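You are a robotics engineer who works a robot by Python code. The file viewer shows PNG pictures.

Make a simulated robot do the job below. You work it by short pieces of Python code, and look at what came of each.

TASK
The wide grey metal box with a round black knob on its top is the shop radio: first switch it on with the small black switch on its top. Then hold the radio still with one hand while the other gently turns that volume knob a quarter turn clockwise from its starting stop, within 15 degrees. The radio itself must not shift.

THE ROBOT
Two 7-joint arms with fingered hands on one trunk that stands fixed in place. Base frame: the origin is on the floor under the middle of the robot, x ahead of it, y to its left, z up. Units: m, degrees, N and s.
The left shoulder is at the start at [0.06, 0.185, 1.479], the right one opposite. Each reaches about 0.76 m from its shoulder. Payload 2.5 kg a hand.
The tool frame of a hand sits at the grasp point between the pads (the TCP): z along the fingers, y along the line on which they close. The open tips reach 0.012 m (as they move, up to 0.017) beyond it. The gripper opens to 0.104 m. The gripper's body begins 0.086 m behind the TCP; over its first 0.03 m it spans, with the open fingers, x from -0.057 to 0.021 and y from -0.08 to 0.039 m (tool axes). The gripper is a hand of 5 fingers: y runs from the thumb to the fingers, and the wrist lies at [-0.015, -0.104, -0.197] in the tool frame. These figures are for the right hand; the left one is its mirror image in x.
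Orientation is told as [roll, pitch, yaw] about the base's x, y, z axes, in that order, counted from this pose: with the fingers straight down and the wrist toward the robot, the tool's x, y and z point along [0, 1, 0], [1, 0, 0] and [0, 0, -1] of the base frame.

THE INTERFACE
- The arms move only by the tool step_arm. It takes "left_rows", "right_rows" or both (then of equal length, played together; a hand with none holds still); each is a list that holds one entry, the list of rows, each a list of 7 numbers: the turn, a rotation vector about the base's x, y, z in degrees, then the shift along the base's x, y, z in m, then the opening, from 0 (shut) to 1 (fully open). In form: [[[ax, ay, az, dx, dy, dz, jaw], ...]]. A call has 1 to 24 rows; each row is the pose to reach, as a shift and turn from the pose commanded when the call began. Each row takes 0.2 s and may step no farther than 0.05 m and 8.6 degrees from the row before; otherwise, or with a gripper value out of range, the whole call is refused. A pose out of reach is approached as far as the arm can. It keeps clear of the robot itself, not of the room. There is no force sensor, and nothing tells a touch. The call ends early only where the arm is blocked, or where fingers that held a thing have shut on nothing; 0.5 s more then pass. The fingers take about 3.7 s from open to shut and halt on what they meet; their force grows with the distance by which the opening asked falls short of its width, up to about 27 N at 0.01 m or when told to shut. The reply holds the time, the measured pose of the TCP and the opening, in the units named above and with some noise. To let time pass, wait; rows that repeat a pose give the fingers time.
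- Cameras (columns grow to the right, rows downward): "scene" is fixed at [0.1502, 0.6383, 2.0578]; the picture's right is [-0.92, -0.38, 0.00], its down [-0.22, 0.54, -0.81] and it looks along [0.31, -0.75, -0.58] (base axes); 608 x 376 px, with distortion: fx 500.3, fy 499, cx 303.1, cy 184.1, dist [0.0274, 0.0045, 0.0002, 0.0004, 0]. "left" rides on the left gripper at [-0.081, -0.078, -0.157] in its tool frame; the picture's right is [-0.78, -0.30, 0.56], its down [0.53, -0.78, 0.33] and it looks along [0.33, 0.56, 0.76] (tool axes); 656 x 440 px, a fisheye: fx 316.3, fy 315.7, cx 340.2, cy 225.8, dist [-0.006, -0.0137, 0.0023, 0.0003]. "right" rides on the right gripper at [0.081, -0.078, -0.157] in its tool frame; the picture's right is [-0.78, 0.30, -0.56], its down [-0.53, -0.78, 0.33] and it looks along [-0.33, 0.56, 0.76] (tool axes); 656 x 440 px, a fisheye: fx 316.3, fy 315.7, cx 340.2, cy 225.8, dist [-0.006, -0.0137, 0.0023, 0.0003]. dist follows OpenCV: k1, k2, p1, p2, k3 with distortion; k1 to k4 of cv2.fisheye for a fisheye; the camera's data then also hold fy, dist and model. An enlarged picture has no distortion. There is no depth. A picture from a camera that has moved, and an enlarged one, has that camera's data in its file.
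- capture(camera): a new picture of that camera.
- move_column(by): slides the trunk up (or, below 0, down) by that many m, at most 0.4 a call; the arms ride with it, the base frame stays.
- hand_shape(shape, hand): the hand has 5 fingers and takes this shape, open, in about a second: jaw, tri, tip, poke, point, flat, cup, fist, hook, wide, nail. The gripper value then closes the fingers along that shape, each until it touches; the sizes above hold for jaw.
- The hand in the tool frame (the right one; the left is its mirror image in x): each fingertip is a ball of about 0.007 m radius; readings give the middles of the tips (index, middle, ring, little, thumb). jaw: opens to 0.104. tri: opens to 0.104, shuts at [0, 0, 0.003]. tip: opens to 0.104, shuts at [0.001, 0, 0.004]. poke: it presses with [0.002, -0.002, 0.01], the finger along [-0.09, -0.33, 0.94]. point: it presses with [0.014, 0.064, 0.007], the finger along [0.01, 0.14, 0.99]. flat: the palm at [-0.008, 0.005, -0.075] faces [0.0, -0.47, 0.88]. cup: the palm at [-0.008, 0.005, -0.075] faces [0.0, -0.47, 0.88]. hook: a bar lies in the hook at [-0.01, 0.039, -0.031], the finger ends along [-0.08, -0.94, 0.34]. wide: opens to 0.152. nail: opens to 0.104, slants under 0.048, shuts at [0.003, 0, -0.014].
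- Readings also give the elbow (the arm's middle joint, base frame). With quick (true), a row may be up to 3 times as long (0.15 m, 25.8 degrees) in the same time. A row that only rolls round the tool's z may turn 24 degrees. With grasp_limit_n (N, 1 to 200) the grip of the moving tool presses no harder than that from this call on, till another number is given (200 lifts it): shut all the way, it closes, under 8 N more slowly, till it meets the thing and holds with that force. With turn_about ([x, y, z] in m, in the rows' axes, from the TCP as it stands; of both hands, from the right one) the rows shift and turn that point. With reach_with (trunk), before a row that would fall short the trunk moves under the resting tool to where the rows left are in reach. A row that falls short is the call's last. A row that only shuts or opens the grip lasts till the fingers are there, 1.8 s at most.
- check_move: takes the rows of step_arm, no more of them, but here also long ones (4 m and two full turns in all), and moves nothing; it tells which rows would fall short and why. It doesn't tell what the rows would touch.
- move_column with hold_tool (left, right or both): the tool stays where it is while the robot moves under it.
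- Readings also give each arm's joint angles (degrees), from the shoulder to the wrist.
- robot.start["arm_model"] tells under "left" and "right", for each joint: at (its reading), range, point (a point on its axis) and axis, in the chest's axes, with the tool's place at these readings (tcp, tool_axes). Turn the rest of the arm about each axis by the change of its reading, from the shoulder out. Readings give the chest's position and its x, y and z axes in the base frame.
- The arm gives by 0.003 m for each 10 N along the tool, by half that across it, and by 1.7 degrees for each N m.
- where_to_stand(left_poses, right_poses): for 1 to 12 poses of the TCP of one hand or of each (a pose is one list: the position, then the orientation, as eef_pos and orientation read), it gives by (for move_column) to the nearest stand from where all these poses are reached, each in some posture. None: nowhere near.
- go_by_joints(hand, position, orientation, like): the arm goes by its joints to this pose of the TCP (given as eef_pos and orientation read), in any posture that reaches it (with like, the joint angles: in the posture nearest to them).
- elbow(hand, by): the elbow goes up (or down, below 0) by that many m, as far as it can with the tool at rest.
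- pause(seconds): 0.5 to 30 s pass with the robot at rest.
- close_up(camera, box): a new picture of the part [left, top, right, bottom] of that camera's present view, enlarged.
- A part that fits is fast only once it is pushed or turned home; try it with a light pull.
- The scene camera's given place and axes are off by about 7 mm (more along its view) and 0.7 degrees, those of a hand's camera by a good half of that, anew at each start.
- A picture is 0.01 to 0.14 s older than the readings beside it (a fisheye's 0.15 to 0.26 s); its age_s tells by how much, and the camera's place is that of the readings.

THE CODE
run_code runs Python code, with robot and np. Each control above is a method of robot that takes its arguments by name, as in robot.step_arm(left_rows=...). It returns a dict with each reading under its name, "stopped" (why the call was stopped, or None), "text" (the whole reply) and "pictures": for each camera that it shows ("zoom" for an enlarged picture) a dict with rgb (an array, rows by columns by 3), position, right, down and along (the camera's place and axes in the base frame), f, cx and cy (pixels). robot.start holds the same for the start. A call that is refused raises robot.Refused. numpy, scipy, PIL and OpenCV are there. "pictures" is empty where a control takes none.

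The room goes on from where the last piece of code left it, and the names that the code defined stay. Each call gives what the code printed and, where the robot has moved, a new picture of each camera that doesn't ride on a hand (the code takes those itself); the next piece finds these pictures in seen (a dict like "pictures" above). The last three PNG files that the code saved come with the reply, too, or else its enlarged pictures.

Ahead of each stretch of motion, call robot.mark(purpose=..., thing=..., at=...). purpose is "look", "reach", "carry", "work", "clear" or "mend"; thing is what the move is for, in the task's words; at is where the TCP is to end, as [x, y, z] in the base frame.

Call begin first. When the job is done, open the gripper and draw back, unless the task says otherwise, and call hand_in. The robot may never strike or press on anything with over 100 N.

Request:
begin()

```text
The code runs in /workdir/runs/start0.
t: 0.0
left_eef_pos: [0.328, 0.1998, 1.7137]
left_orientation: [0.0, 0.0, 0.0]
left_gripper_width: 0.1036
left_shape: jaw
left_fingertips: [[-0.0056, 0.0578, 0.0037], [0.0105, 0.0587, 0.0032], [0.0281, 0.0602, 0.0001], [0.0424, 0.0569, -0.0184], [-0.0006, -0.059, 0.0029]]
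left_joint angles: [162.2, 36.6, -95.2, 67.3, 111.0, -115.2, 34.1]
left_elbow: [0.1319, 0.33, 1.7003]
right_eef_pos: [0.3744, -0.0832, 1.6634]
right_orientation: [0.1, 0.0, 0.1]
right_gripper_width: 0.1035
right_shape: jaw
right_fingertips: [[0.0056, 0.0584, 0.0028], [-0.0111, 0.0588, 0.0043], [-0.0282, 0.0589, 0.0], [-0.0434, 0.0569, -0.0189], [0.0002, -0.0591, 0.0018]]
right_joint angles: [147.5, 25.8, -84.1, 76.0, -75.1, 108.4, -126.4]
right_elbow: [0.1922, -0.2885, 1.6931]
trunk travel left (down, up): [-0.874, 0.066]
chest position: [0.0, -0.0008, 1.479]
chest axes: [[1.0, 0.0, 0.0], [0.0, 1.0, 0.0], [0.0, 0.0, 1.0]]
at 0 s; pictures: scene
```

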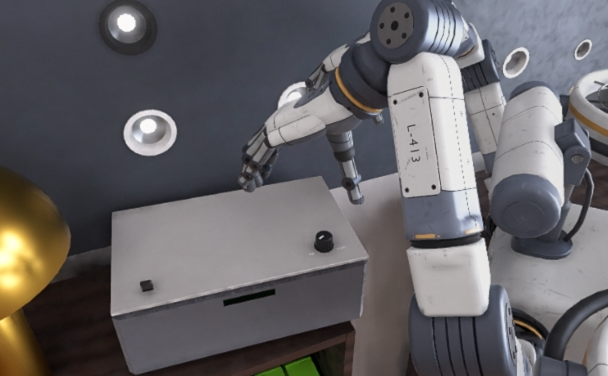

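```python
from PIL import Image
import json
print(robot.start.keys())
print(robot.start["arm_model"])
sc=robot.start['pictures']['scene']
print({k:v for k,v in sc.items() if k!='rgb'})
def save(p,name,scale=1):
    im=Image.fromarray(np.asarray(p['rgb']).astype(np.uint8))
    if scale!=1: im=im.resize((int(im.width*scale),int(im.height*scale)),Image.LANCZOS)
    im.save(name)
L0=robot.capture(camera='left')['pictures']['left']
R0=robot.capture(camera='right')['pictures']['right']
save(sc,'s.png',2);save(L0,'l.png',2);save(R0,'r.png',2)
for p in (L0,R0): print({k:v for k,v in p.items() if k!='rgb'})
```

```text
dict_keys(['stopped', 'text', 't', 'left_eef_pos', 'left_orientation', 'left_gripper_width', 'left_shape', 'left_fingertips', 'left_joint angles', 'left_elbow', 'right_eef_pos', 'right_orientation', 'right_gripper_width', 'right_shape', 'right_fingertips', 'right_joint angles', 'right_elbow', 'trunk travel left (down, up)', 'chest position', 'chest axes', 'pictures', 'arm_model'])
{'left': {'at': [162.19, 36.56, -95.23, 67.3, 110.97, -115.17, 34.15], 'range': [[-66.0, 170.0], [-23.0, 147.0], [-147.0, 147.0], [2.0, 144.0], [-164.0, 164.0], [-115.0, 115.0], [-172.0, 172.0]], 'point': [[0.06, 0.1262, 0.0], [0.06, 0.185, 0.0], [0.0799, 0.2332, 0.0619], [0.1317, 0.3298, 0.2172], [0.1626, 0.3047, 0.293], [0.2231, 0.2149, 0.4327], [0.2562, 0.2149, 0.3888]], 'axis': [[0.0, -1.0, 0.0], [-0.9521, 0.0, 0.3058], [-0.2456, -0.5957, -0.7647], [0.9315, 0.0732, -0.3562], [-0.3422, 0.5081, -0.7904], [-0.4484, -0.8276, -0.3378], [-0.6019, 0.0001, 0.7986]], 'slides': [False, False, False, False, False, False, False], 'tcp': [0.3275, 0.1999, 0.2355], 'tool_axes': [[0.0001, 1.0, 0.0], [1.0, -0.0001, 0.0001], [0.0001, 0.0, -1.0]]}, 'right': {'at': [147.49, 25.85, -84.09, 76.01, -75.06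, 108.39, -126.39], 'range': [[-66.0, 170.0], [-23.0, 147.0], [-147.0, 147.0], [2.0, 144.0], [-164.0, 164.0], [-115.0, 115.0], [-172.0, 172.0]], 'point': [[0.06, -0.1262, 0.0], [0.06, -0.185, 0.0], [0.0992, -0.2203, 0.0615], [0.1935, -0.2848, 0.2133], [0.2237, -0.2341, 0.2753], [0.2695, -0.0992, 0.3799], [0.3027, -0.0992, 0.3361]], 'axis': [[0.0, -1.0, 0.0], [0.8433, 0.0, -0.5375], [0.4837, -0.436, 0.7589], [-0.8629, -0.0926, 0.4968], [0.2589, 0.7632, 0.592], [-0.6418, 0.594, -0.4851], [0.6033, 0.0006, -0.7975]], 'slides': [False, False, False, False, False, False, False], 'tcp': [0.3743, -0.084, 0.1829], 'tool_axes': [[0.0004, 1.0, 0.0011], [1.0, -0.0004, 0.0019], [0.0019, 0.0011, -1.0]]}}
{'position': array([0.1502, 0.6383, 2.0578]), 'right': array([-0.9244, -0.3815,  0.    ]), 'down': array([-0.2232,  0.5408, -0.811 ]), 'along': array([ 0.3094, -0.7497, -0.585 ]), 'f': 500.3, 'cx': 303.1, 'cy': 184.1, 'fy': 499.0, 'dist': array([0.0274, 0.0045, 0.0002, 0.0004, 0.    ]), 'model': 'radial', 'age_s': 0.133}
{'position': array([0.2472, 0.1181, 1.8731]), 'right': array([-0.2956, -0.7756, -0.5578]), 'down': array([-0.7768,  0.535 , -0.3324]), 'along': array([ 0.5561,  0.3349, -0.7605]), 'f': 316.3, 'cx': 340.2, 'cy': 225.8, 'fy': 315.7, 'dist': array([-0.006 , -0.0137,  0.0023,  0.0003]), 'model': 'fisheye', 'age_s': 0.229}
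{'position': array([ 0.2979, -0.0032,  1.8185]), 'right': array([ 0.2937, -0.7776,  0.5559]), 'down': array([-0.7768, -0.533 , -0.3353]), 'along': array([ 0.557 , -0.3333, -0.7607]), 'f': 316.3, 'cx': 340.2, 'cy': 225.8, 'fy': 315.7, 'dist': array([-0.006 , -0.0137,  0.0023,  0.0003]), 'model': 'fisheye', 'age_s': 0.232}
at 0 s; pictures: s.png, l.png, r.png
```

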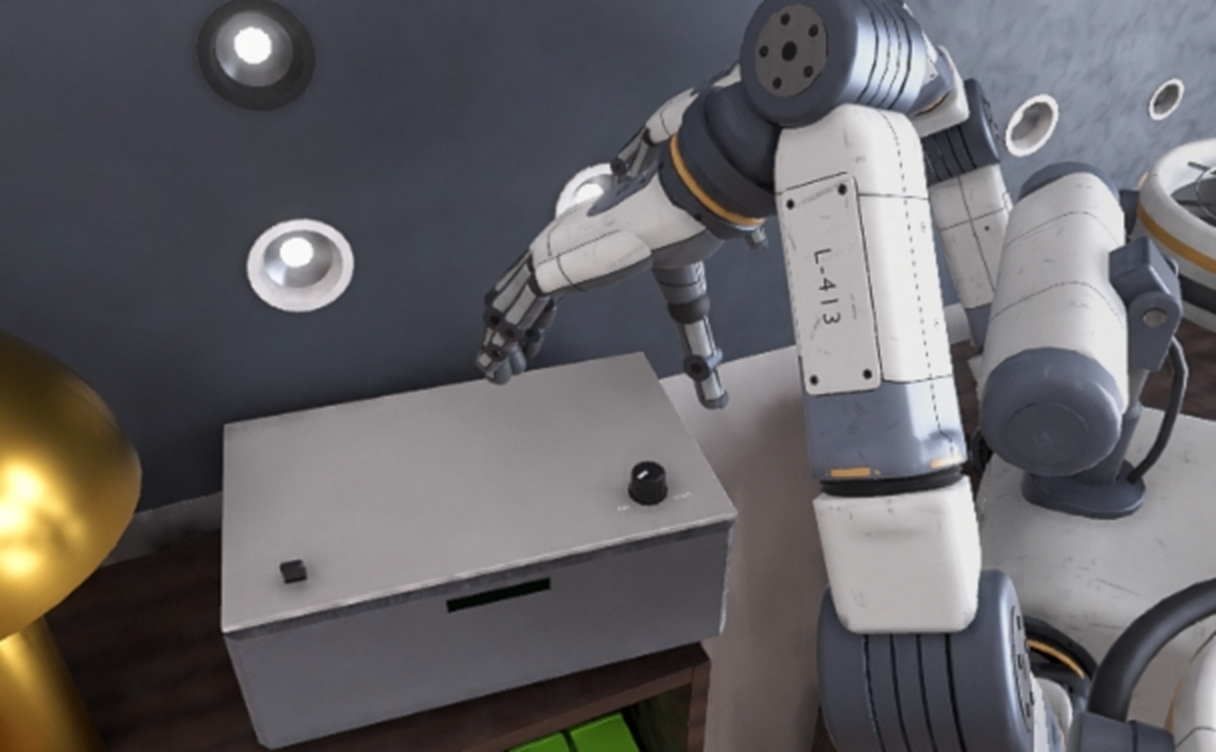

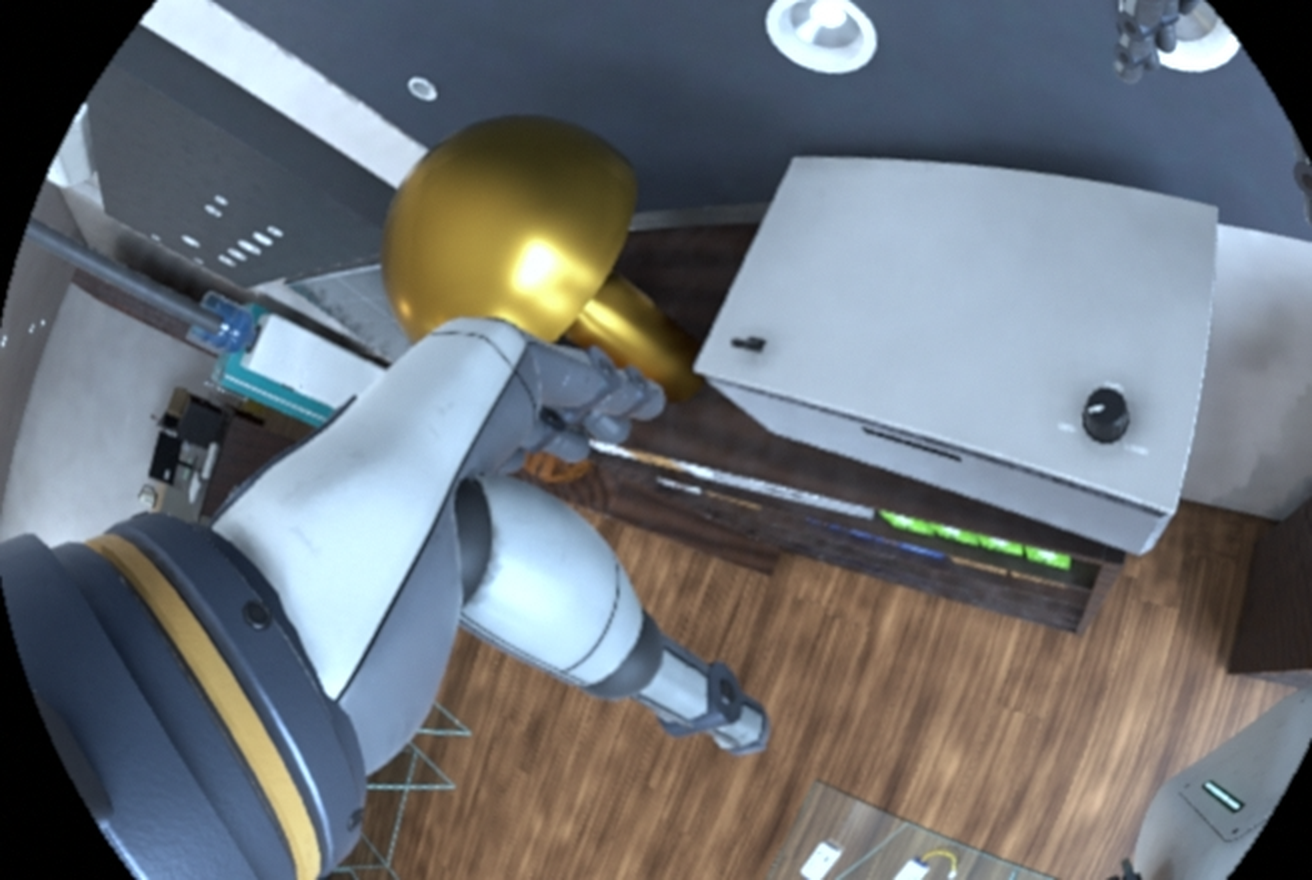

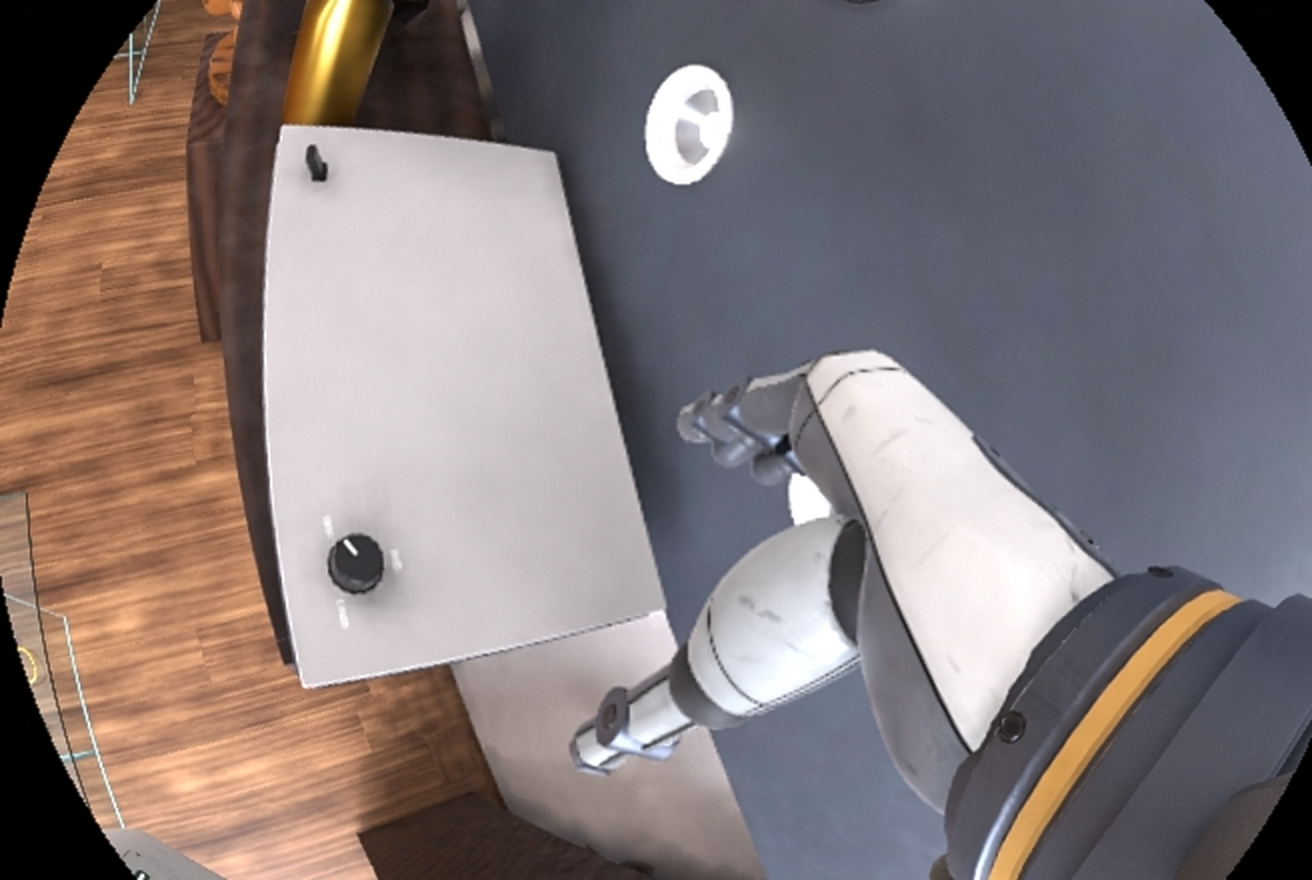

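```python
def cu(cam,cx,cy,h,name=None,w=None):
    w=w or h*1.5
    r=robot.close_up(camera=cam,box=[int(cx-w),int(cy-h),int(cx+w),int(cy+h)])
    p=r['pictures']['zoom']
    if name: save(p,name)
    return p
zs_s=cu('scene',146,285,24,'a.png')
zs_l=cu('left',374,172,24,'b.png')
zs_r=cu('right',158,82,24,'c.png')
for p in (zs_s,zs_l,zs_r): print(p['rgb'].shape,{k:v for k,v in p.items() if k!='rgb'})
```

```text
(378, 608, 3) {'position': array([0.1502, 0.6383, 2.0578]), 'right': array([-0.9244, -0.3815,  0.    ]), 'down': array([-0.2232,  0.5408, -0.811 ]), 'along': array([ 0.3094, -0.7497, -0.585 ]), 'f': 3931.0, 'cx': 1533.3, 'cy': -603.1, 'age_s': 0.133}
(656, 656, 3) {'position': array([0.2472, 0.1181, 1.8731]), 'right': array([-0.2956, -0.7756, -0.5578]), 'down': array([-0.7768,  0.535 , -0.3324]), 'along': array([ 0.5561,  0.3349, -0.7605]), 'f': 2447.2, 'cx': 56.1, 'cy': 757.0, 'age_s': 0.229}
(656, 656, 3) {'position': array([ 0.2979, -0.0032,  1.8185]), 'right': array([ 0.2937, -0.7776,  0.5559]), 'down': array([-0.7768, -0.533 , -0.3353]), 'along': array([ 0.557 , -0.3333, -0.7607]), 'f': 1520.0, 'cx': 1459.9, 'cy': 1220.1, 'age_s': 0.232}
at 0 s; pictures: a.png, b.png, c.png
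```

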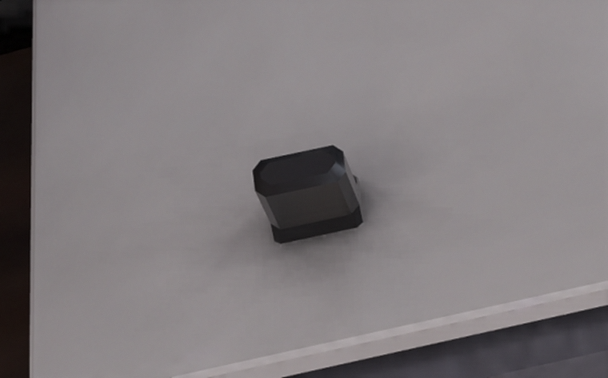

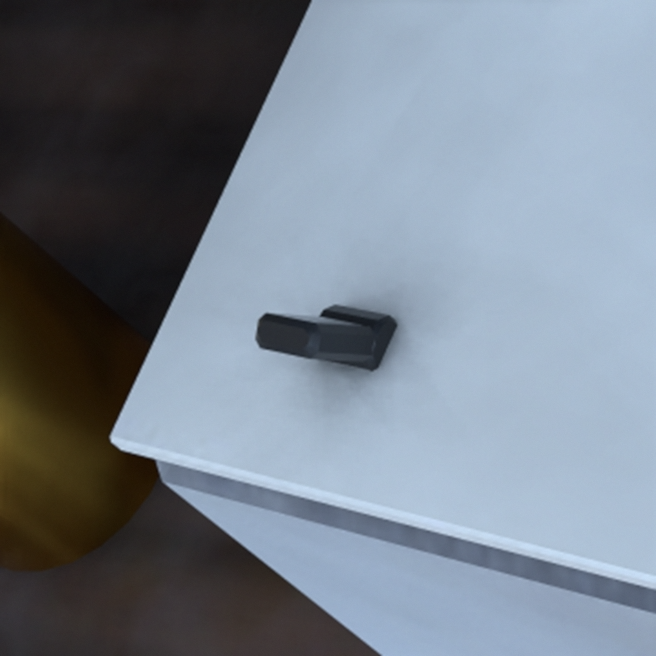

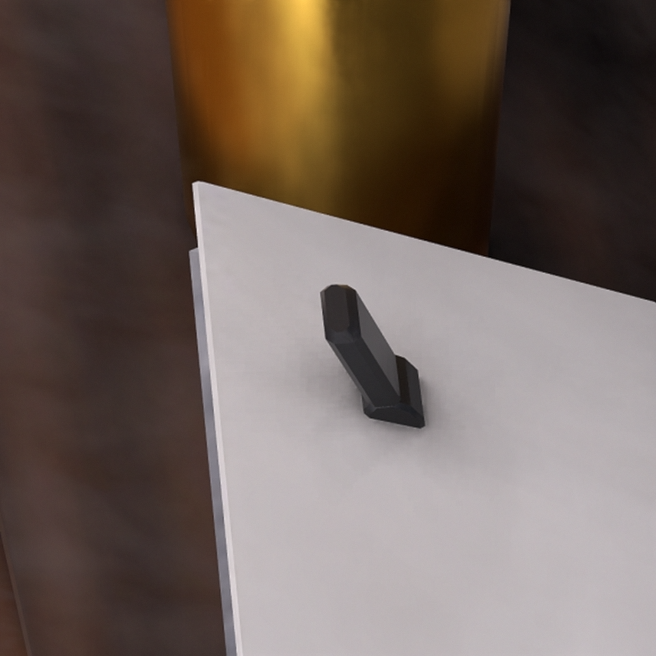

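```python
zk_s=cu('scene',324,242,24,'a2.png')
zk_l=cu('left',553,207,28,'b2.png')
zk_r=cu('right',178,282,36,'c2.png')
for p in (zk_s,zk_l,zk_r): print(p['rgb'].shape,{k:v for k,v in p.items() if k!='rgb'})
```

```text
(378, 608, 3) {'position': array([0.1502, 0.6383, 2.0578]), 'right': array([-0.9244, -0.3815,  0.    ]), 'down': array([-0.2232,  0.5408, -0.811 ]), 'along': array([ 0.3094, -0.7497, -0.585 ]), 'f': 3931.0, 'cx': 139.8, 'cy': -267.2, 'age_s': 0.133}
(656, 656, 3) {'position': array([0.2472, 0.1181, 1.8731]), 'right': array([-0.2956, -0.7756, -0.5578]), 'down': array([-0.7768,  0.535 , -0.3324]), 'along': array([ 0.5561,  0.3349, -0.7605]), 'f': 1403.8, 'cx': -845.0, 'cy': 438.8, 'age_s': 0.229}
(656, 656, 3) {'position': array([ 0.2979, -0.0032,  1.8185]), 'right': array([ 0.2937, -0.7776,  0.5559]), 'down': array([-0.7768, -0.533 , -0.3353]), 'along': array([ 0.557 , -0.3333, -0.7607]), 'f': 1319.2, 'cx': 1126.8, 'cy': 43.2, 'age_s': 0.232}
at 0 s; pictures: a2.png, b2.png, c2.png
```

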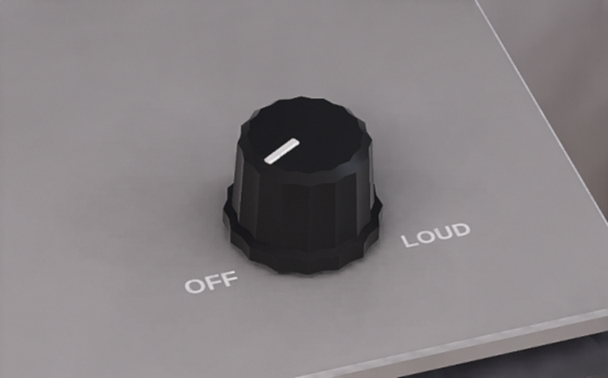

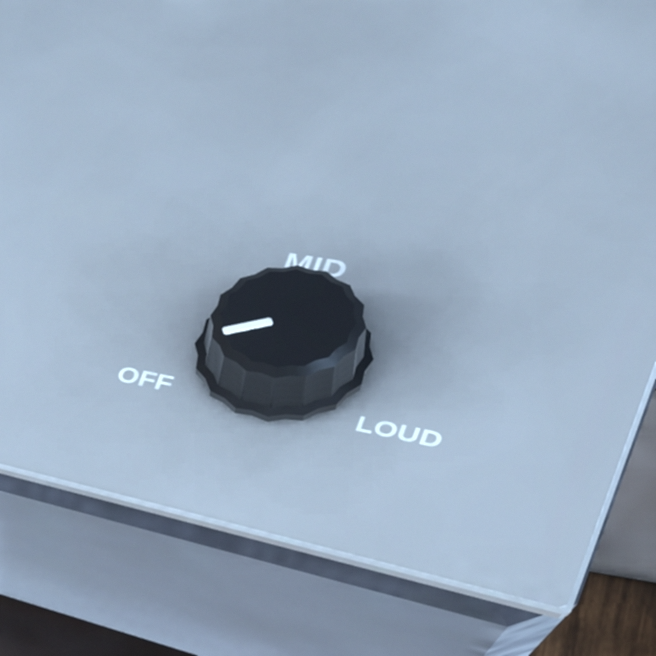

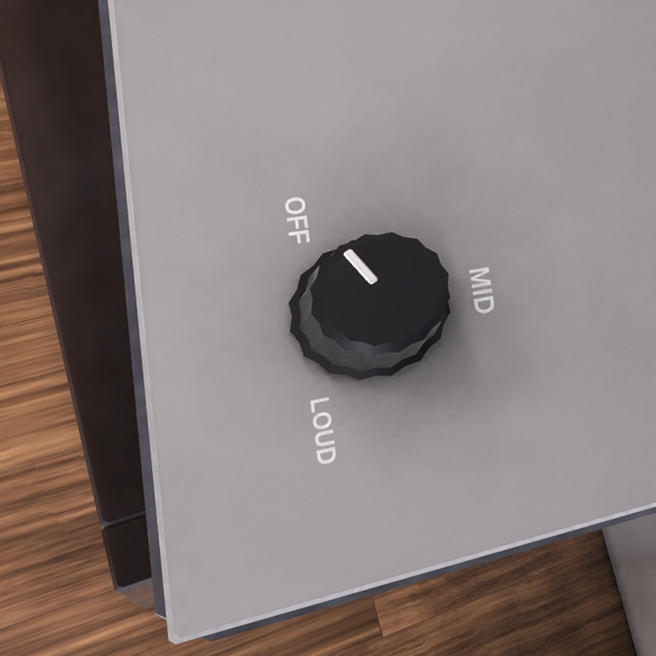

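```python
import cv2
from scipy.spatial.transform import Rotation as Rot
np.set_printoptions(precision=4,suppress=True,linewidth=150)
def camR(p): return np.array([p['right'],p['down'],p['along']],float).T
def Kof(p): return np.array([[p['f'],0,p['cx']],[0,p.get('fy',p['f']),p['cy']],[0,0,1.]])
def ray(p,u,v):
    pt=np.array([[[u,v]]],float)
    m=p.get('model')
    if m=='fisheye': x=cv2.fisheye.undistortPoints(pt,Kof(p),np.array(p['dist'],float))[0,0]
    elif m: x=cv2.undistortPoints(pt,Kof(p),np.array(p['dist'],float))[0,0]
    else: x=np.array([(u-p['cx'])/p['f'],(v-p['cy'])/p.get('fy',p['f'])])
    d=camR(p)@np.array([x[0],x[1],1]); return np.array(p['position'],float),d/np.linalg.norm(d)
def proj(p,P):
    P=np.atleast_2d(P); c=(P-np.array(p['position']))@camR(p)
    m=p.get('model')
    if m=='fisheye': return cv2.fisheye.projectPoints(c[None],np.zeros(3),np.zeros(3),Kof(p),np.array(p['dist'],float))[0].reshape(-1,2)
    if m: return cv2.projectPoints(c,np.zeros(3),np.zeros(3),Kof(p),np.array(p['dist'],float))[0].reshape(-1,2)
    return np.c_[c[:,0]/c[:,2]*p['f']+p['cx'],c[:,1]/c[:,2]*p['f']+p['cy']]
def tri(obs,verbose=True):
    A=np.zeros((3,3));b=np.zeros(3);rs=[ray(*o) for o in obs]
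    for o,d in rs:
        M=np.eye(3)-np.outer(d,d);A+=M;b+=M@o
    P=np.linalg.solve(A,b)
    res=[np.linalg.norm(np.cross(P-o,d)) for o,d in rs]
    return P,np.array(res)
def onz(p,u,v,z):
    o,d=ray(p,u,v);return o+d*(z-o[2])/d[2]
F={
'ptr_in':[(zk_s,296,142),(zk_l,271,322),(zk_r,374,281)],
'ptr_out':[(zk_s,267,162),(zk_l,224,330),(zk_r,347,252)],
'knobtop':[(zk_s,305,134),(zk_l,288,316),(zk_r,381,289)],
'OFF':[(zk_s,211,282),(zk_l,146,378),(zk_r,297,220)],
'LOUD':[(zk_s,436,235),(zk_l,399,432),(zk_r,323,431)],
'swtop':[(zs_s,298,168),(zs_l,284,334),(zs_r,338,311)],
'FL':[(sc,111,316),(zs_l,111,438),(zs_r,196,182)],
'FR':[(sc,368,256.5),(zk_l,568,610),(zk_r,174,639)],
'BL':[(sc,112,212),(L0,396.5,78.5),(R0,278,76)],
'BR':[(sc,321.5,176),(L0,608.5,104),(R0,332,305)],
}
for k,v in F.items():
    print(k,*tri(v),' hands only',*tri(v[1:]))
```

```text
ptr_in [0.3781 0.0021 1.4575] [0.004  0.0052 0.0013]  hands only [0.3797 0.0025 1.4594] [0.0032 0.0032]
ptr_out [0.3817 0.0109 1.4575] [0.0039 0.0055 0.0017]  hands only [0.3831 0.0112 1.46  ] [0.0036 0.0036]
knobtop [ 0.377  -0.0006  1.4584] [0.0041 0.0053 0.0012]  hands only [0.3778 0.0001 1.4635] [0.0031 0.0031]
OFF [0.3893 0.0259 1.4307] [0.0041 0.0056 0.0016]  hands only [0.3907 0.0262 1.4335] [0.0035 0.0035]
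LOUD [ 0.3471 -0.0079  1.4309] [0.0044 0.0052 0.0009]  hands only [ 0.3487 -0.0072  1.4343] [0.003 0.003]
swtop [0.6068 0.2107 1.4524] [0.0033 0.0074 0.0042]  hands only [0.6109 0.212  1.4501] [0.0058 0.0058]
FL [0.6372 0.2685 1.4232] [0.0055 0.0084 0.0031]  hands only [0.6399 0.2687 1.4242] [0.0057 0.0057]
FR [ 0.296  -0.0068  1.4287] [0.0049 0.0047 0.0002]  hands only [ 0.2982 -0.0059  1.4325] [0.0022 0.0022]
BL [0.8036 0.0613 1.4279] [0.0035 0.0084 0.005 ]  hands only [0.8102 0.0612 1.4249] [0.0067 0.0067]
BR [ 0.4562 -0.2036  1.437 ] [0.0029 0.006  0.0031]  hands only [ 0.4442 -0.1856  1.4671] [0.0035 0.0035]
at 0 s; pictures: none, as the robot has not moved
```

```python
from PIL import ImageDraw
def montage(ps,name,cols=2,size=None):
    ims=[Image.fromarray(np.asarray(p['rgb']).astype(np.uint8)) if isinstance(p,dict) else p for p in ps]
    W=max(i.width for i in ims);H=max(i.height for i in ims)
    rows=(len(ims)+cols-1)//cols
    M=Image.new('RGB',(W*cols,H*rows))
    for k,i in enumerate(ims): M.paste(i,((k%cols)*W,(k//cols)*H))
    M.save(name);print(name,'cell',W,H)
sFL=cu('scene',111,316,30);sFR=cu('scene',368,256,30);sBL=cu('scene',112,212,30);sBR=cu('scene',321,176,30)
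lBL=cu('left',396,78,30,w=30);lBR=cu('left',608,104,30,w=30);rBL=cu('right',278,76,30,w=30);rBR=cu('right',332,305,30,w=30)
montage([sFL,sFR,sBL,sBR],'m1.png');montage([lBL,lBR,rBL,rBR],'m2.png')
```

```text
m1.png cell 608 378
m2.png cell 656 656
at 0 s; pictures: m1.png, m2.png
```

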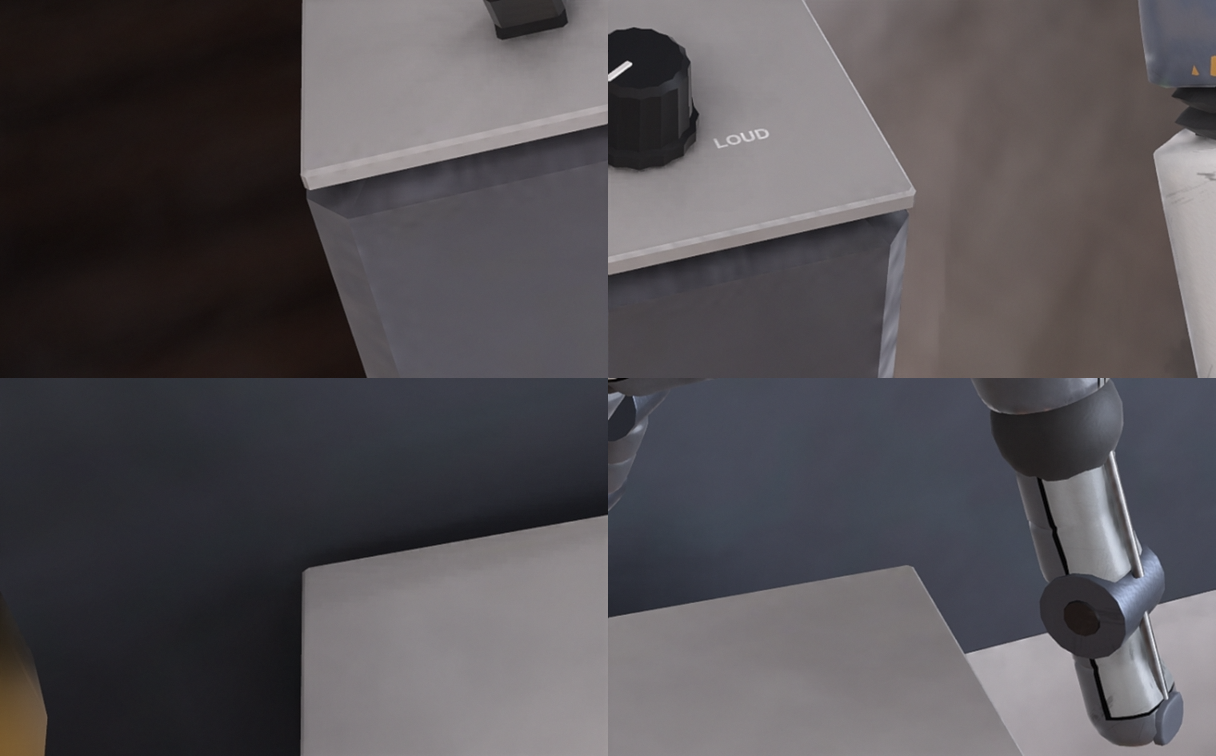

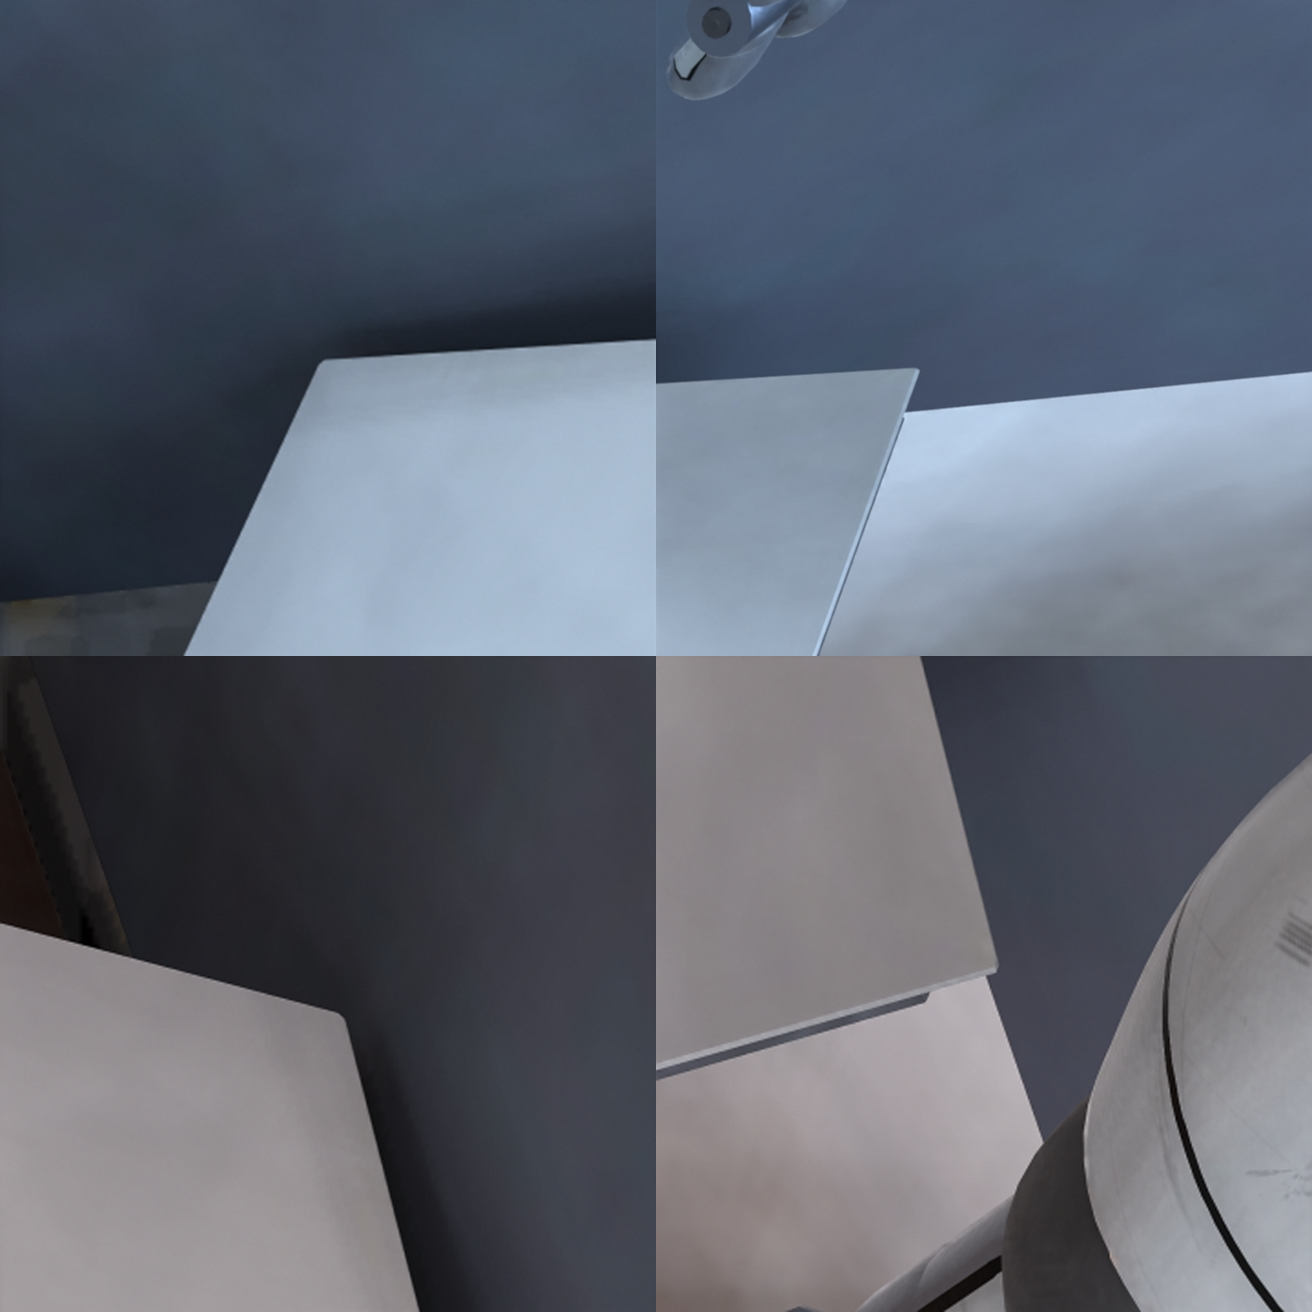

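```python
R_0=np.array([[0,1,0],[1,0,0],[0,0,-1.]]).T
def Rori(o): return Rot.from_euler('xyz',o,degrees=True).as_matrix()@R_0
def tips(r,h): 
    return np.array(r[h+'_eef_pos'])+np.array(r[h+'_fingertips'])@Rori(r[h+'_orientation']).T
st=robot.start
tl=tips(st,'left');tr=tips(st,'right')
def draw(p,pts,rad=0.007,col='red'):
    im=Image.fromarray(np.asarray(p['rgb']).astype(np.uint8));d=ImageDraw.Draw(im)
    for P in pts:
        u,v=proj(p,P)[0];z=(P-p['position'])@p['along'];r=rad/z*p['f']
        d.ellipse([u-r,v-r,u+r,v+r],outline=col);d.line([u-3,v,u+3,v],fill=col);d.line([u,v-3,u,v+3],fill=col)
    return im
Z={}
for nm,cam,p0,P in [('s_lt','scene',sc,tl[4]),('s_li','scene',sc,tl[1]),('l_lt','left',L0,tl[4]),('l_li','left',L0,tl[0]),('r_rt','right',R0,tr[4]),('r_ri','right',R0,tr[0]),('l_ri','left',L0,tr[0])]:
    u,v=proj(p0,P)[0]
    Z[nm]=cu(cam,u,v,24,w=24 if cam!='scene' else None); print(nm,proj(Z[nm],P))
allp=list(tl)+list(tr)
montage([draw(Z[k],tl) for k in ('s_lt','s_li')],'m1.png')
montage([draw(Z[k],tl) for k in ('l_lt','l_li')]+[draw(Z[k],tr) for k in ('r_rt','r_ri')],'m2.png')
draw(Z['l_ri'],tr[:4]).save('m3.png')
```

```text
s_lt [[310.8717 191.9618]]
s_li [[309.5493 196.0593]]
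l_lt [[320.6334 321.3596]]
l_li [[333.8284 330.2492]]
r_rt [[337.4181 315.6814]]
r_ri [[327.0685 331.6064]]
l_ri [[277.3676 376.9805]]
m1.png cell 608 378
m2.png cell 656 656
at 0 s; pictures: m1.png, m2.png, m3.png
```

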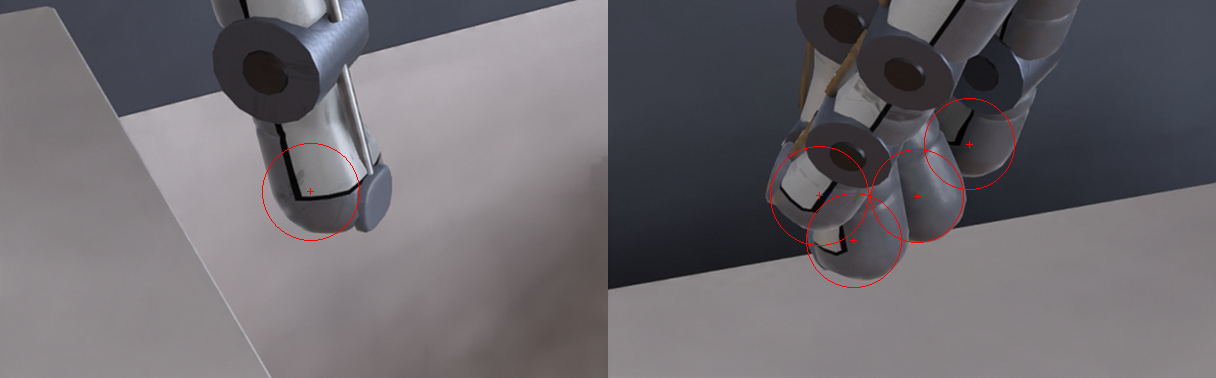

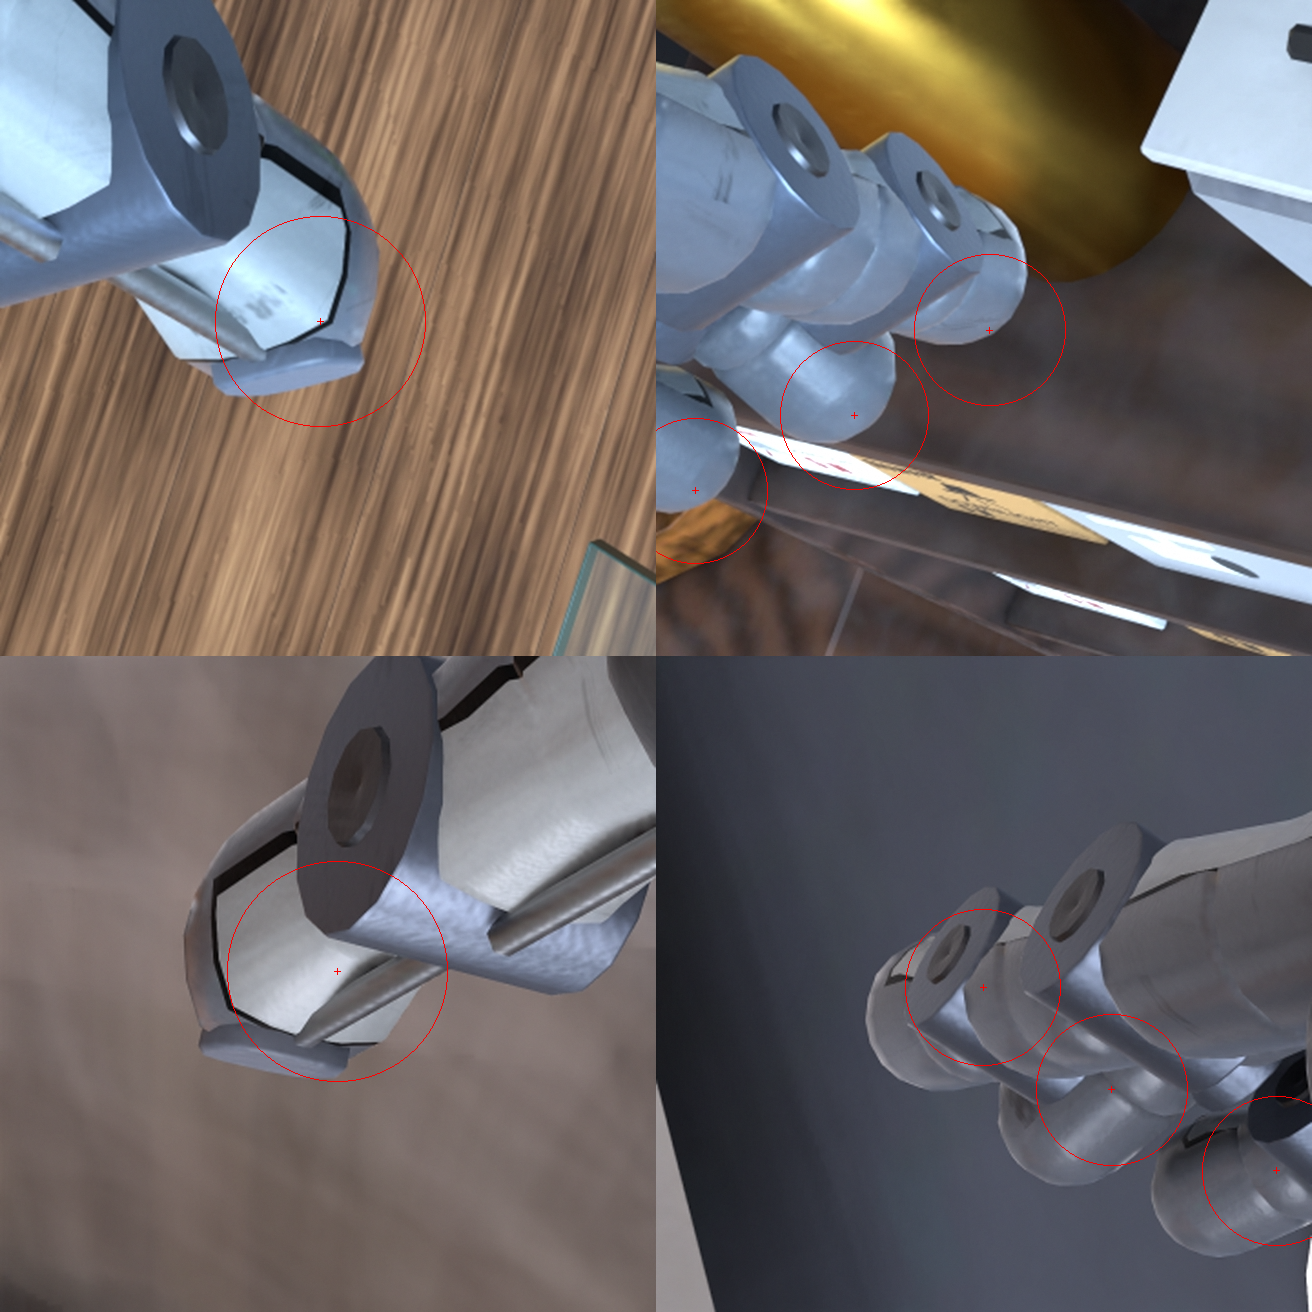

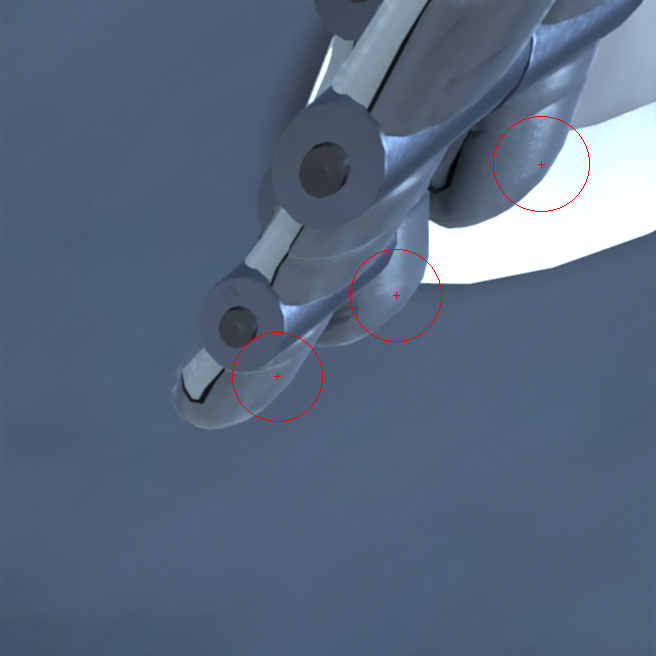

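```python
from scipy.optimize import least_squares
nomR=np.array([[0.0057,0.0587,0.0032],[-0.011,0.0589,0.0039],[-0.0281,0.0598,0],[-0.043,0.057,-0.0188],[0.0002,-0.0595,0.0022]]);nomL=nomR*[-1,1,1]
def tool2base(r,h,P): return np.array(r[h+'_eef_pos'])+np.array(P)@Rori(r[h+'_orientation']).T
tl=np.array([0.3275,0.1995,1.7143])+nomL@R_0.T; tr=np.array([0.3744,-0.0838,1.6627])+nomR@Rori([0.05,-0.05,0.05]).T
# pose groups: every (camera, position) has its own small reading noise
CAL={c:np.zeros(6) for c in ('scene','left','right')};POSE={}
def key(p): return tuple(np.round(p['position'],4))
def corr(p,cam,cal=None,pose=None):
    cal=CAL if cal is None else cal; pose=POSE if pose is None else pose
    q=dict(p);R=camR(p);U,_,Vt=np.linalg.svd(R);R=U@Vt
    d=cal[cam]+pose.get(key(p),np.zeros(6))
    q['position']=np.array(p['position'])+R@d[:3]
    R2=R@Rot.from_rotvec(d[3:]).as_matrix();q['right'],q['down'],q['along']=R2.T
    return q
OBS=[] # (name,cam,p,u,v,sigma_m)
def add(n,cam,p,u,v,s=0.0004): OBS.append((n,cam,{k:w for k,w in p.items() if k!='rgb'},u,v,s))
for n in ('ptr_in','ptr_out','OFF','LOUD','swtop','knobtop'):
    for cam,(p,u,v) in zip(('scene','left','right'),F[n]): add(n,cam,p,u,v,0.0004 if n not in('swtop','knobtop') else 0.0008)
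add('FL','scene',sFL,303,176,.0007);add('FL','left',zs_l,111,437,.0007);add('FL','right',zs_r,197,181,.0007)
add('FR','scene',sFR,914-608,191,.0007);add('FR','left',zk_l,568,609,.0007);add('FR','right',zk_r,175,637,.0007)
add('BL','scene',sBL,304,569-378,.0007);add('BL','left',lBL,322,360,.0007);add('BL','right',rBL,343,1015-656,.0007)
add('BR','scene',sBR,912-608,565-378,.0007);add('BR','left',lBR,916-656,369,.0007);add('BR','right',rBR,996-656,967-656,.0007)
KNOWN={}
def addk(n,P,s,cam,p,u,v,so): KNOWN[n]=(np.array(P),s);add(n,cam,p,u,v,so)
addk('l0',tl[0],.0005,'left',Z['l_li'],296,270,.0007);addk('l1',tl[1],.0005,'left',Z['l_li'],167,368,.0007);addk('l2',tl[2],.0005,'left',Z['l_li'],10,438,.001);addk('l4',tl[4],.0005,'left',Z['l_lt'],275,270,.0015)
addk('r0',tr[0],.0005,'right',Z['r_ri'],284,361,.0007);addk('r1',tr[1],.0005,'right',Z['r_ri'],415,456,.0007);addk('r2',tr[2],.0005,'right',Z['r_ri'],568,528,.001);addk('r4',tr[4],.0005,'right',Z['r_rt'],290,304,.0015)
add('l4','scene',Z['s_lt'],318,186,.001);add('l1','scene',Z['s_li'],250,232,.001);add('l2','scene',Z['s_li'],312,196,.001)
add('r0','left',Z['l_ri'],240,372,.002)
PLANE=['OFF','LOUD','FL','FR','BL','BR']
def BA(verbose=True):
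    global PTS
    names=sorted({o[0] for o in OBS});keys=sorted({key(o[2]) for o in OBS if o[1]!='scene'})
    P0=[]
    for n in names:
        if n in KNOWN: P0.append(KNOWN[n][0])
        else:
            ob=[(o[2],o[3],o[4]) for o in OBS if o[0]==n]
            P0.append(tri(ob)[0] if len(ob)>1 else onz(*ob[0],1.43))
    loc=[camR(o[2]).T@ray(o[2],o[3],o[4])[1] for o in OBS]
    x0=np.r_[np.zeros(18+6*len(keys)),np.ravel(P0),1.43]
    def un(x):
        cal={c:x[6*i:6*i+6] for i,c in enumerate(('scene','left','right'))}
        pose={k:x[18+6*i:24+6*i] for i,k in enumerate(keys)}
        P=dict(zip(names,x[18+6*len(keys):-1].reshape(-1,3)));return cal,pose,P,x[-1]
    def f(x,rep=False):
        cal,pose,P,z=un(x);r=[]
        for o,l in zip(OBS,loc):
            q=corr(o[2],o[1],cal,pose);d=camR(q)@l;e=np.cross(P[o[0]]-q['position'],d/np.linalg.norm(d));r+=list(e/o[5])
            if rep and np.linalg.norm(e)>1.5*o[5]: print('res',o[0],o[1],round(np.linalg.norm(e)*1000,2))
        r+=list(cal['scene']/[.005,.005,.008,.008,.008,.008])
        for c in('left','right'): r+=list(cal[c]/[.003,.003,.004,.005,.005,.005])
        for k in keys: r+=list(pose[k]/[.0006,.0006,.0006,.0015,.0015,.0015])
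        for n,(K,s) in KNOWN.items(): r+=list((P[n]-K)/s)
        for n in PLANE: r.append((P[n][2]-z)/.0005)
        r.append((P['ptr_in'][2]-P['ptr_out'][2])/.0003)
        r+=list((P['FL']+P['BR']-P['FR']-P['BL'])[:2]/.001)
        a=P['FL']-P['FR']+P['BL']-P['BR'];b=P['BL']-P['FL']+P['BR']-P['FR'];r.append(a@b/np.linalg.norm(a)/np.linalg.norm(b)/.002)
        return np.array(r)
    s=least_squares(f,x0,x_scale=0.001);cal,pose,PTS,z=un(s.x);CAL.update(cal);POSE.clear();POSE.update(pose)
    sd=np.sqrt(np.diag(np.linalg.inv(s.jac.T@s.jac)));_,_,SP,sz=un(sd)
    if verbose:
        f(s.x,True);print('cost',s.cost,'z',z,sz)
        for c in cal: print(c,cal[c][:3]*1000,np.degrees(cal[c][3:]))
        for n in names:
            if n not in KNOWN: print(n,PTS[n],SP[n]*1000)
    return z
ztop=BA()
```

```text
res l1 scene 8.28
res l2 scene 8.75
cost 101.1028676971146 z 1.4308254485647351 0.002153337749086242
scene [0.1378 2.8196 7.6218] [ 0.2261 -0.0608  0.428 ]
left [ 1.8659  2.9763 -2.0384] [-0.3696  0.25   -0.0843]
right [ 3.2247 -1.7035 -7.7135] [-0.018   0.0395 -0.1397]
BL [0.7973 0.0616 1.431 ] [2.9712 1.3176 2.2048]
BR [ 0.4596 -0.2115  1.4306] [1.6115 1.7852 2.2655]
FL [0.6309 0.2668 1.4307] [2.1869 1.3539 2.1697]
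FR [ 0.2937 -0.0066  1.4307] [0.9526 1.0681 2.1779]
LOUD [ 0.3451 -0.0083  1.4309] [0.9614 0.9343 2.1441]
OFF [0.3874 0.0258 1.4311] [1.0428 0.8283 2.1265]
knobtop [ 0.3752 -0.0009  1.4583] [1.1099 1.0259 2.2903]
ptr_in [0.3763 0.0019 1.4576] [0.9819 0.8331 1.9339]
ptr_out [0.3799 0.0107 1.4576] [0.9853 0.8108 1.9321]
swtop [0.6021 0.2107 1.4566] [1.9869 1.1487 2.1454]
at 0 s; pictures: none, as the robot has not moved
```

```python
OBS[:]=[o for o in OBS if not(o[0] in('l1','l2') and o[1]=='scene')]
add('l2','scene',Z['s_li'],250,232,.001);add('l1','scene',Z['s_li'],312,196,.001);add('l0','scene',Z['s_li'],362,135,.001)
ztop=BA()
def frame():
    global lv,bv
    lv=PTS['FL']-PTS['FR']+PTS['BL']-PTS['BR'];lv[2]=0;lv/=np.linalg.norm(lv);bv=np.array([lv[1],-lv[0],0])
    print('lv',lv,np.degrees(np.arctan2(lv[1],lv[0])),'bv',bv)
frame()
def rad(P): d=P-PTS['FR'];return np.array([d@lv,d@bv,P[2]-ztop])*1000
cs,cl,cr=corr(zs_s,'scene'),corr(zs_l,'left'),corr(zs_r,'right')
print('swtop',rad(PTS['swtop']))
for nm,p,pts in [('s',cs,[(278,243),(360,226),(363,221),(274,237)]),('l',cl,[(374,370),(397,324),(394,318)]),('r',cr,[(366,416),(424,427)])]:
    for u,v in pts: print(nm,(u,v),rad(onz(p,u,v,ztop)))
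zt=PTS['swtop'][2]
for nm,p,pts in [('s',cs,[(260,160),(336,146),(343,174),(268,191)]),('l',cl,[(264,314),(310,322),(304,355),(257,345)]),('r',cr,[(326,285),(348,287),(352,336),(328,334)])]:
    for u,v in pts: print('top',nm,(u,v),rad(onz(p,u,v,zt)))
ck=corr(zk_r,'right')
for u,v in [(311,292),(449,284),(388,233),(372,346)]: print('knob top',rad(onz(ck,u,v,PTS['ptr_in'][2])))
for u,v in [(290,318),(358,380),(331,376),(415,365)]: print('knob skirt',rad(onz(ck,u,v,ztop+0.002)))
print('knob',rad(PTS['knobtop']))
# lamp dome
cS,cL=corr(sc,'scene'),corr(L0,'left')
edge=[(cS,0,166),(cS,30,182),(cS,55,207),(cS,70,235),(cL,192,120),(cL,210,78),(cL,260,58),(cL,300,68),(cL,318,95),(cL,202,163)]
def fl(x): return [np.linalg.norm(np.cross(x[:3]-ray(*e)[0],ray(*e)[1]))-x[3] for e in edge]
s=least_squares(fl,[.8,.4,1.5,.12]);print('lamp',s.x,s.fun)
# wall lights
print('wall light',tri([(cS,150,132.5),(cL,410.5,14),(corr(R0,'right'),344.5,62)]),rad(tri([(cS,150,132.5),(cL,410.5,14),(corr(R0,'right'),344.5,62)])[0]))
```

```text
cost 11.142760013588978 z 1.4293664814725762 0.0020822593281574877
scene [0.8526 2.1749 5.4858] [ 0.1541 -0.1393  0.4148]
left [ 2.2024  2.9285 -2.1516] [-0.3858  0.1941 -0.0995]
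right [ 3.2363 -1.5015 -7.3872] [ 0.0238  0.0544 -0.1511]
BL [0.7994 0.0618 1.4295] [2.8964 1.3224 2.1339]
BR [ 0.4606 -0.2123  1.4291] [1.5857 1.7652 2.1974]
FL [0.6323 0.2677 1.4292] [2.1312 1.3324 2.0991]
FR [ 0.2939 -0.0069  1.4293] [0.9459 1.0651 2.1084]
LOUD [ 0.3456 -0.0086  1.4295] [0.9471 0.9314 2.0737]
OFF [0.3879 0.0256 1.4297] [1.0212 0.8284 2.055 ]
knobtop [ 0.3757 -0.0012  1.457 ] [1.093  1.0237 2.2333]
ptr_in [0.3768 0.0017 1.4563] [0.9619 0.8307 1.8642]
ptr_out [0.3804 0.0105 1.4563] [0.9646 0.8092 1.8623]
swtop [0.6033 0.2113 1.4553] [1.9312 1.1358 2.0799]
lv [0.7769 0.6296 0.    ] 39.02077528762279 bv [ 0.6296 -0.7769  0.    ]
swtop [377.7502  25.2304  25.9095]
s (278, 243) [386.4155  31.2906   0.    ]
s (360, 226) [369.6506  31.0824   0.    ]
s (363, 221) [368.966   32.3365   0.    ]
s (274, 237) [387.1572  33.261    0.    ]
l (374, 370) [370.3439  30.6549   0.    ]
l (397, 324) [369.8204  42.6739   0.    ]
l (394, 318) [371.3262  43.9638   0.    ]
r (366, 416) [370.1417  30.5447   0.    ]
r (424, 427) [370.4232  43.3501   0.    ]
top s (260, 160) [385.2013  29.9344  25.9095]
top s (336, 146) [370.0017  29.3414  25.9095]
top s (343, 174) [369.0188  20.8941  25.9095]
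top s (268, 191) [383.9379  20.6043  25.9095]
top l (264, 314) [385.7853  28.862   25.9095]
top l (310, 322) [372.6919  29.1687  25.9095]
top l (304, 355) [370.319   21.3506  25.9095]
top l (257, 345) [383.8345  21.3381  25.9095]
top r (326, 285) [384.8602  23.2981  25.9095]
top r (348, 287) [385.9537  27.8668  25.9095]
top r (352, 336) [370.4684  27.4797  25.9095]
top r (328, 334) [369.3617  22.5455  25.9095]
knob top [69.636  32.3722 26.9546]
knob top [66.0426 61.9947 26.9546]
knob top [81.3016 50.127  26.9546]
knob top [54.1563 43.4711 26.9546]
knob skirt [68.3158 29.551   2.    ]
knob skirt [49.6007 42.4881  2.    ]
knob skirt [51.9305 36.7631  2.    ]
knob skirt [50.532  55.6572  2.    ]
knob [67.1633 46.9892 27.6724]
lamp [0.7977 0.3455 1.5619 0.1416] [-0.0021 -0.0023 -0.0007  0.0044 -0.0013  0.0028 -0.0003  0.0041 -0.0042 -0.0005]
wall light (array([ 0.7359, -0.0198,  1.5826]), array([0.001 , 0.0018, 0.0009])) [335.2902 288.2811 153.2467]
at 0 s; pictures: none, as the robot has not moved
```

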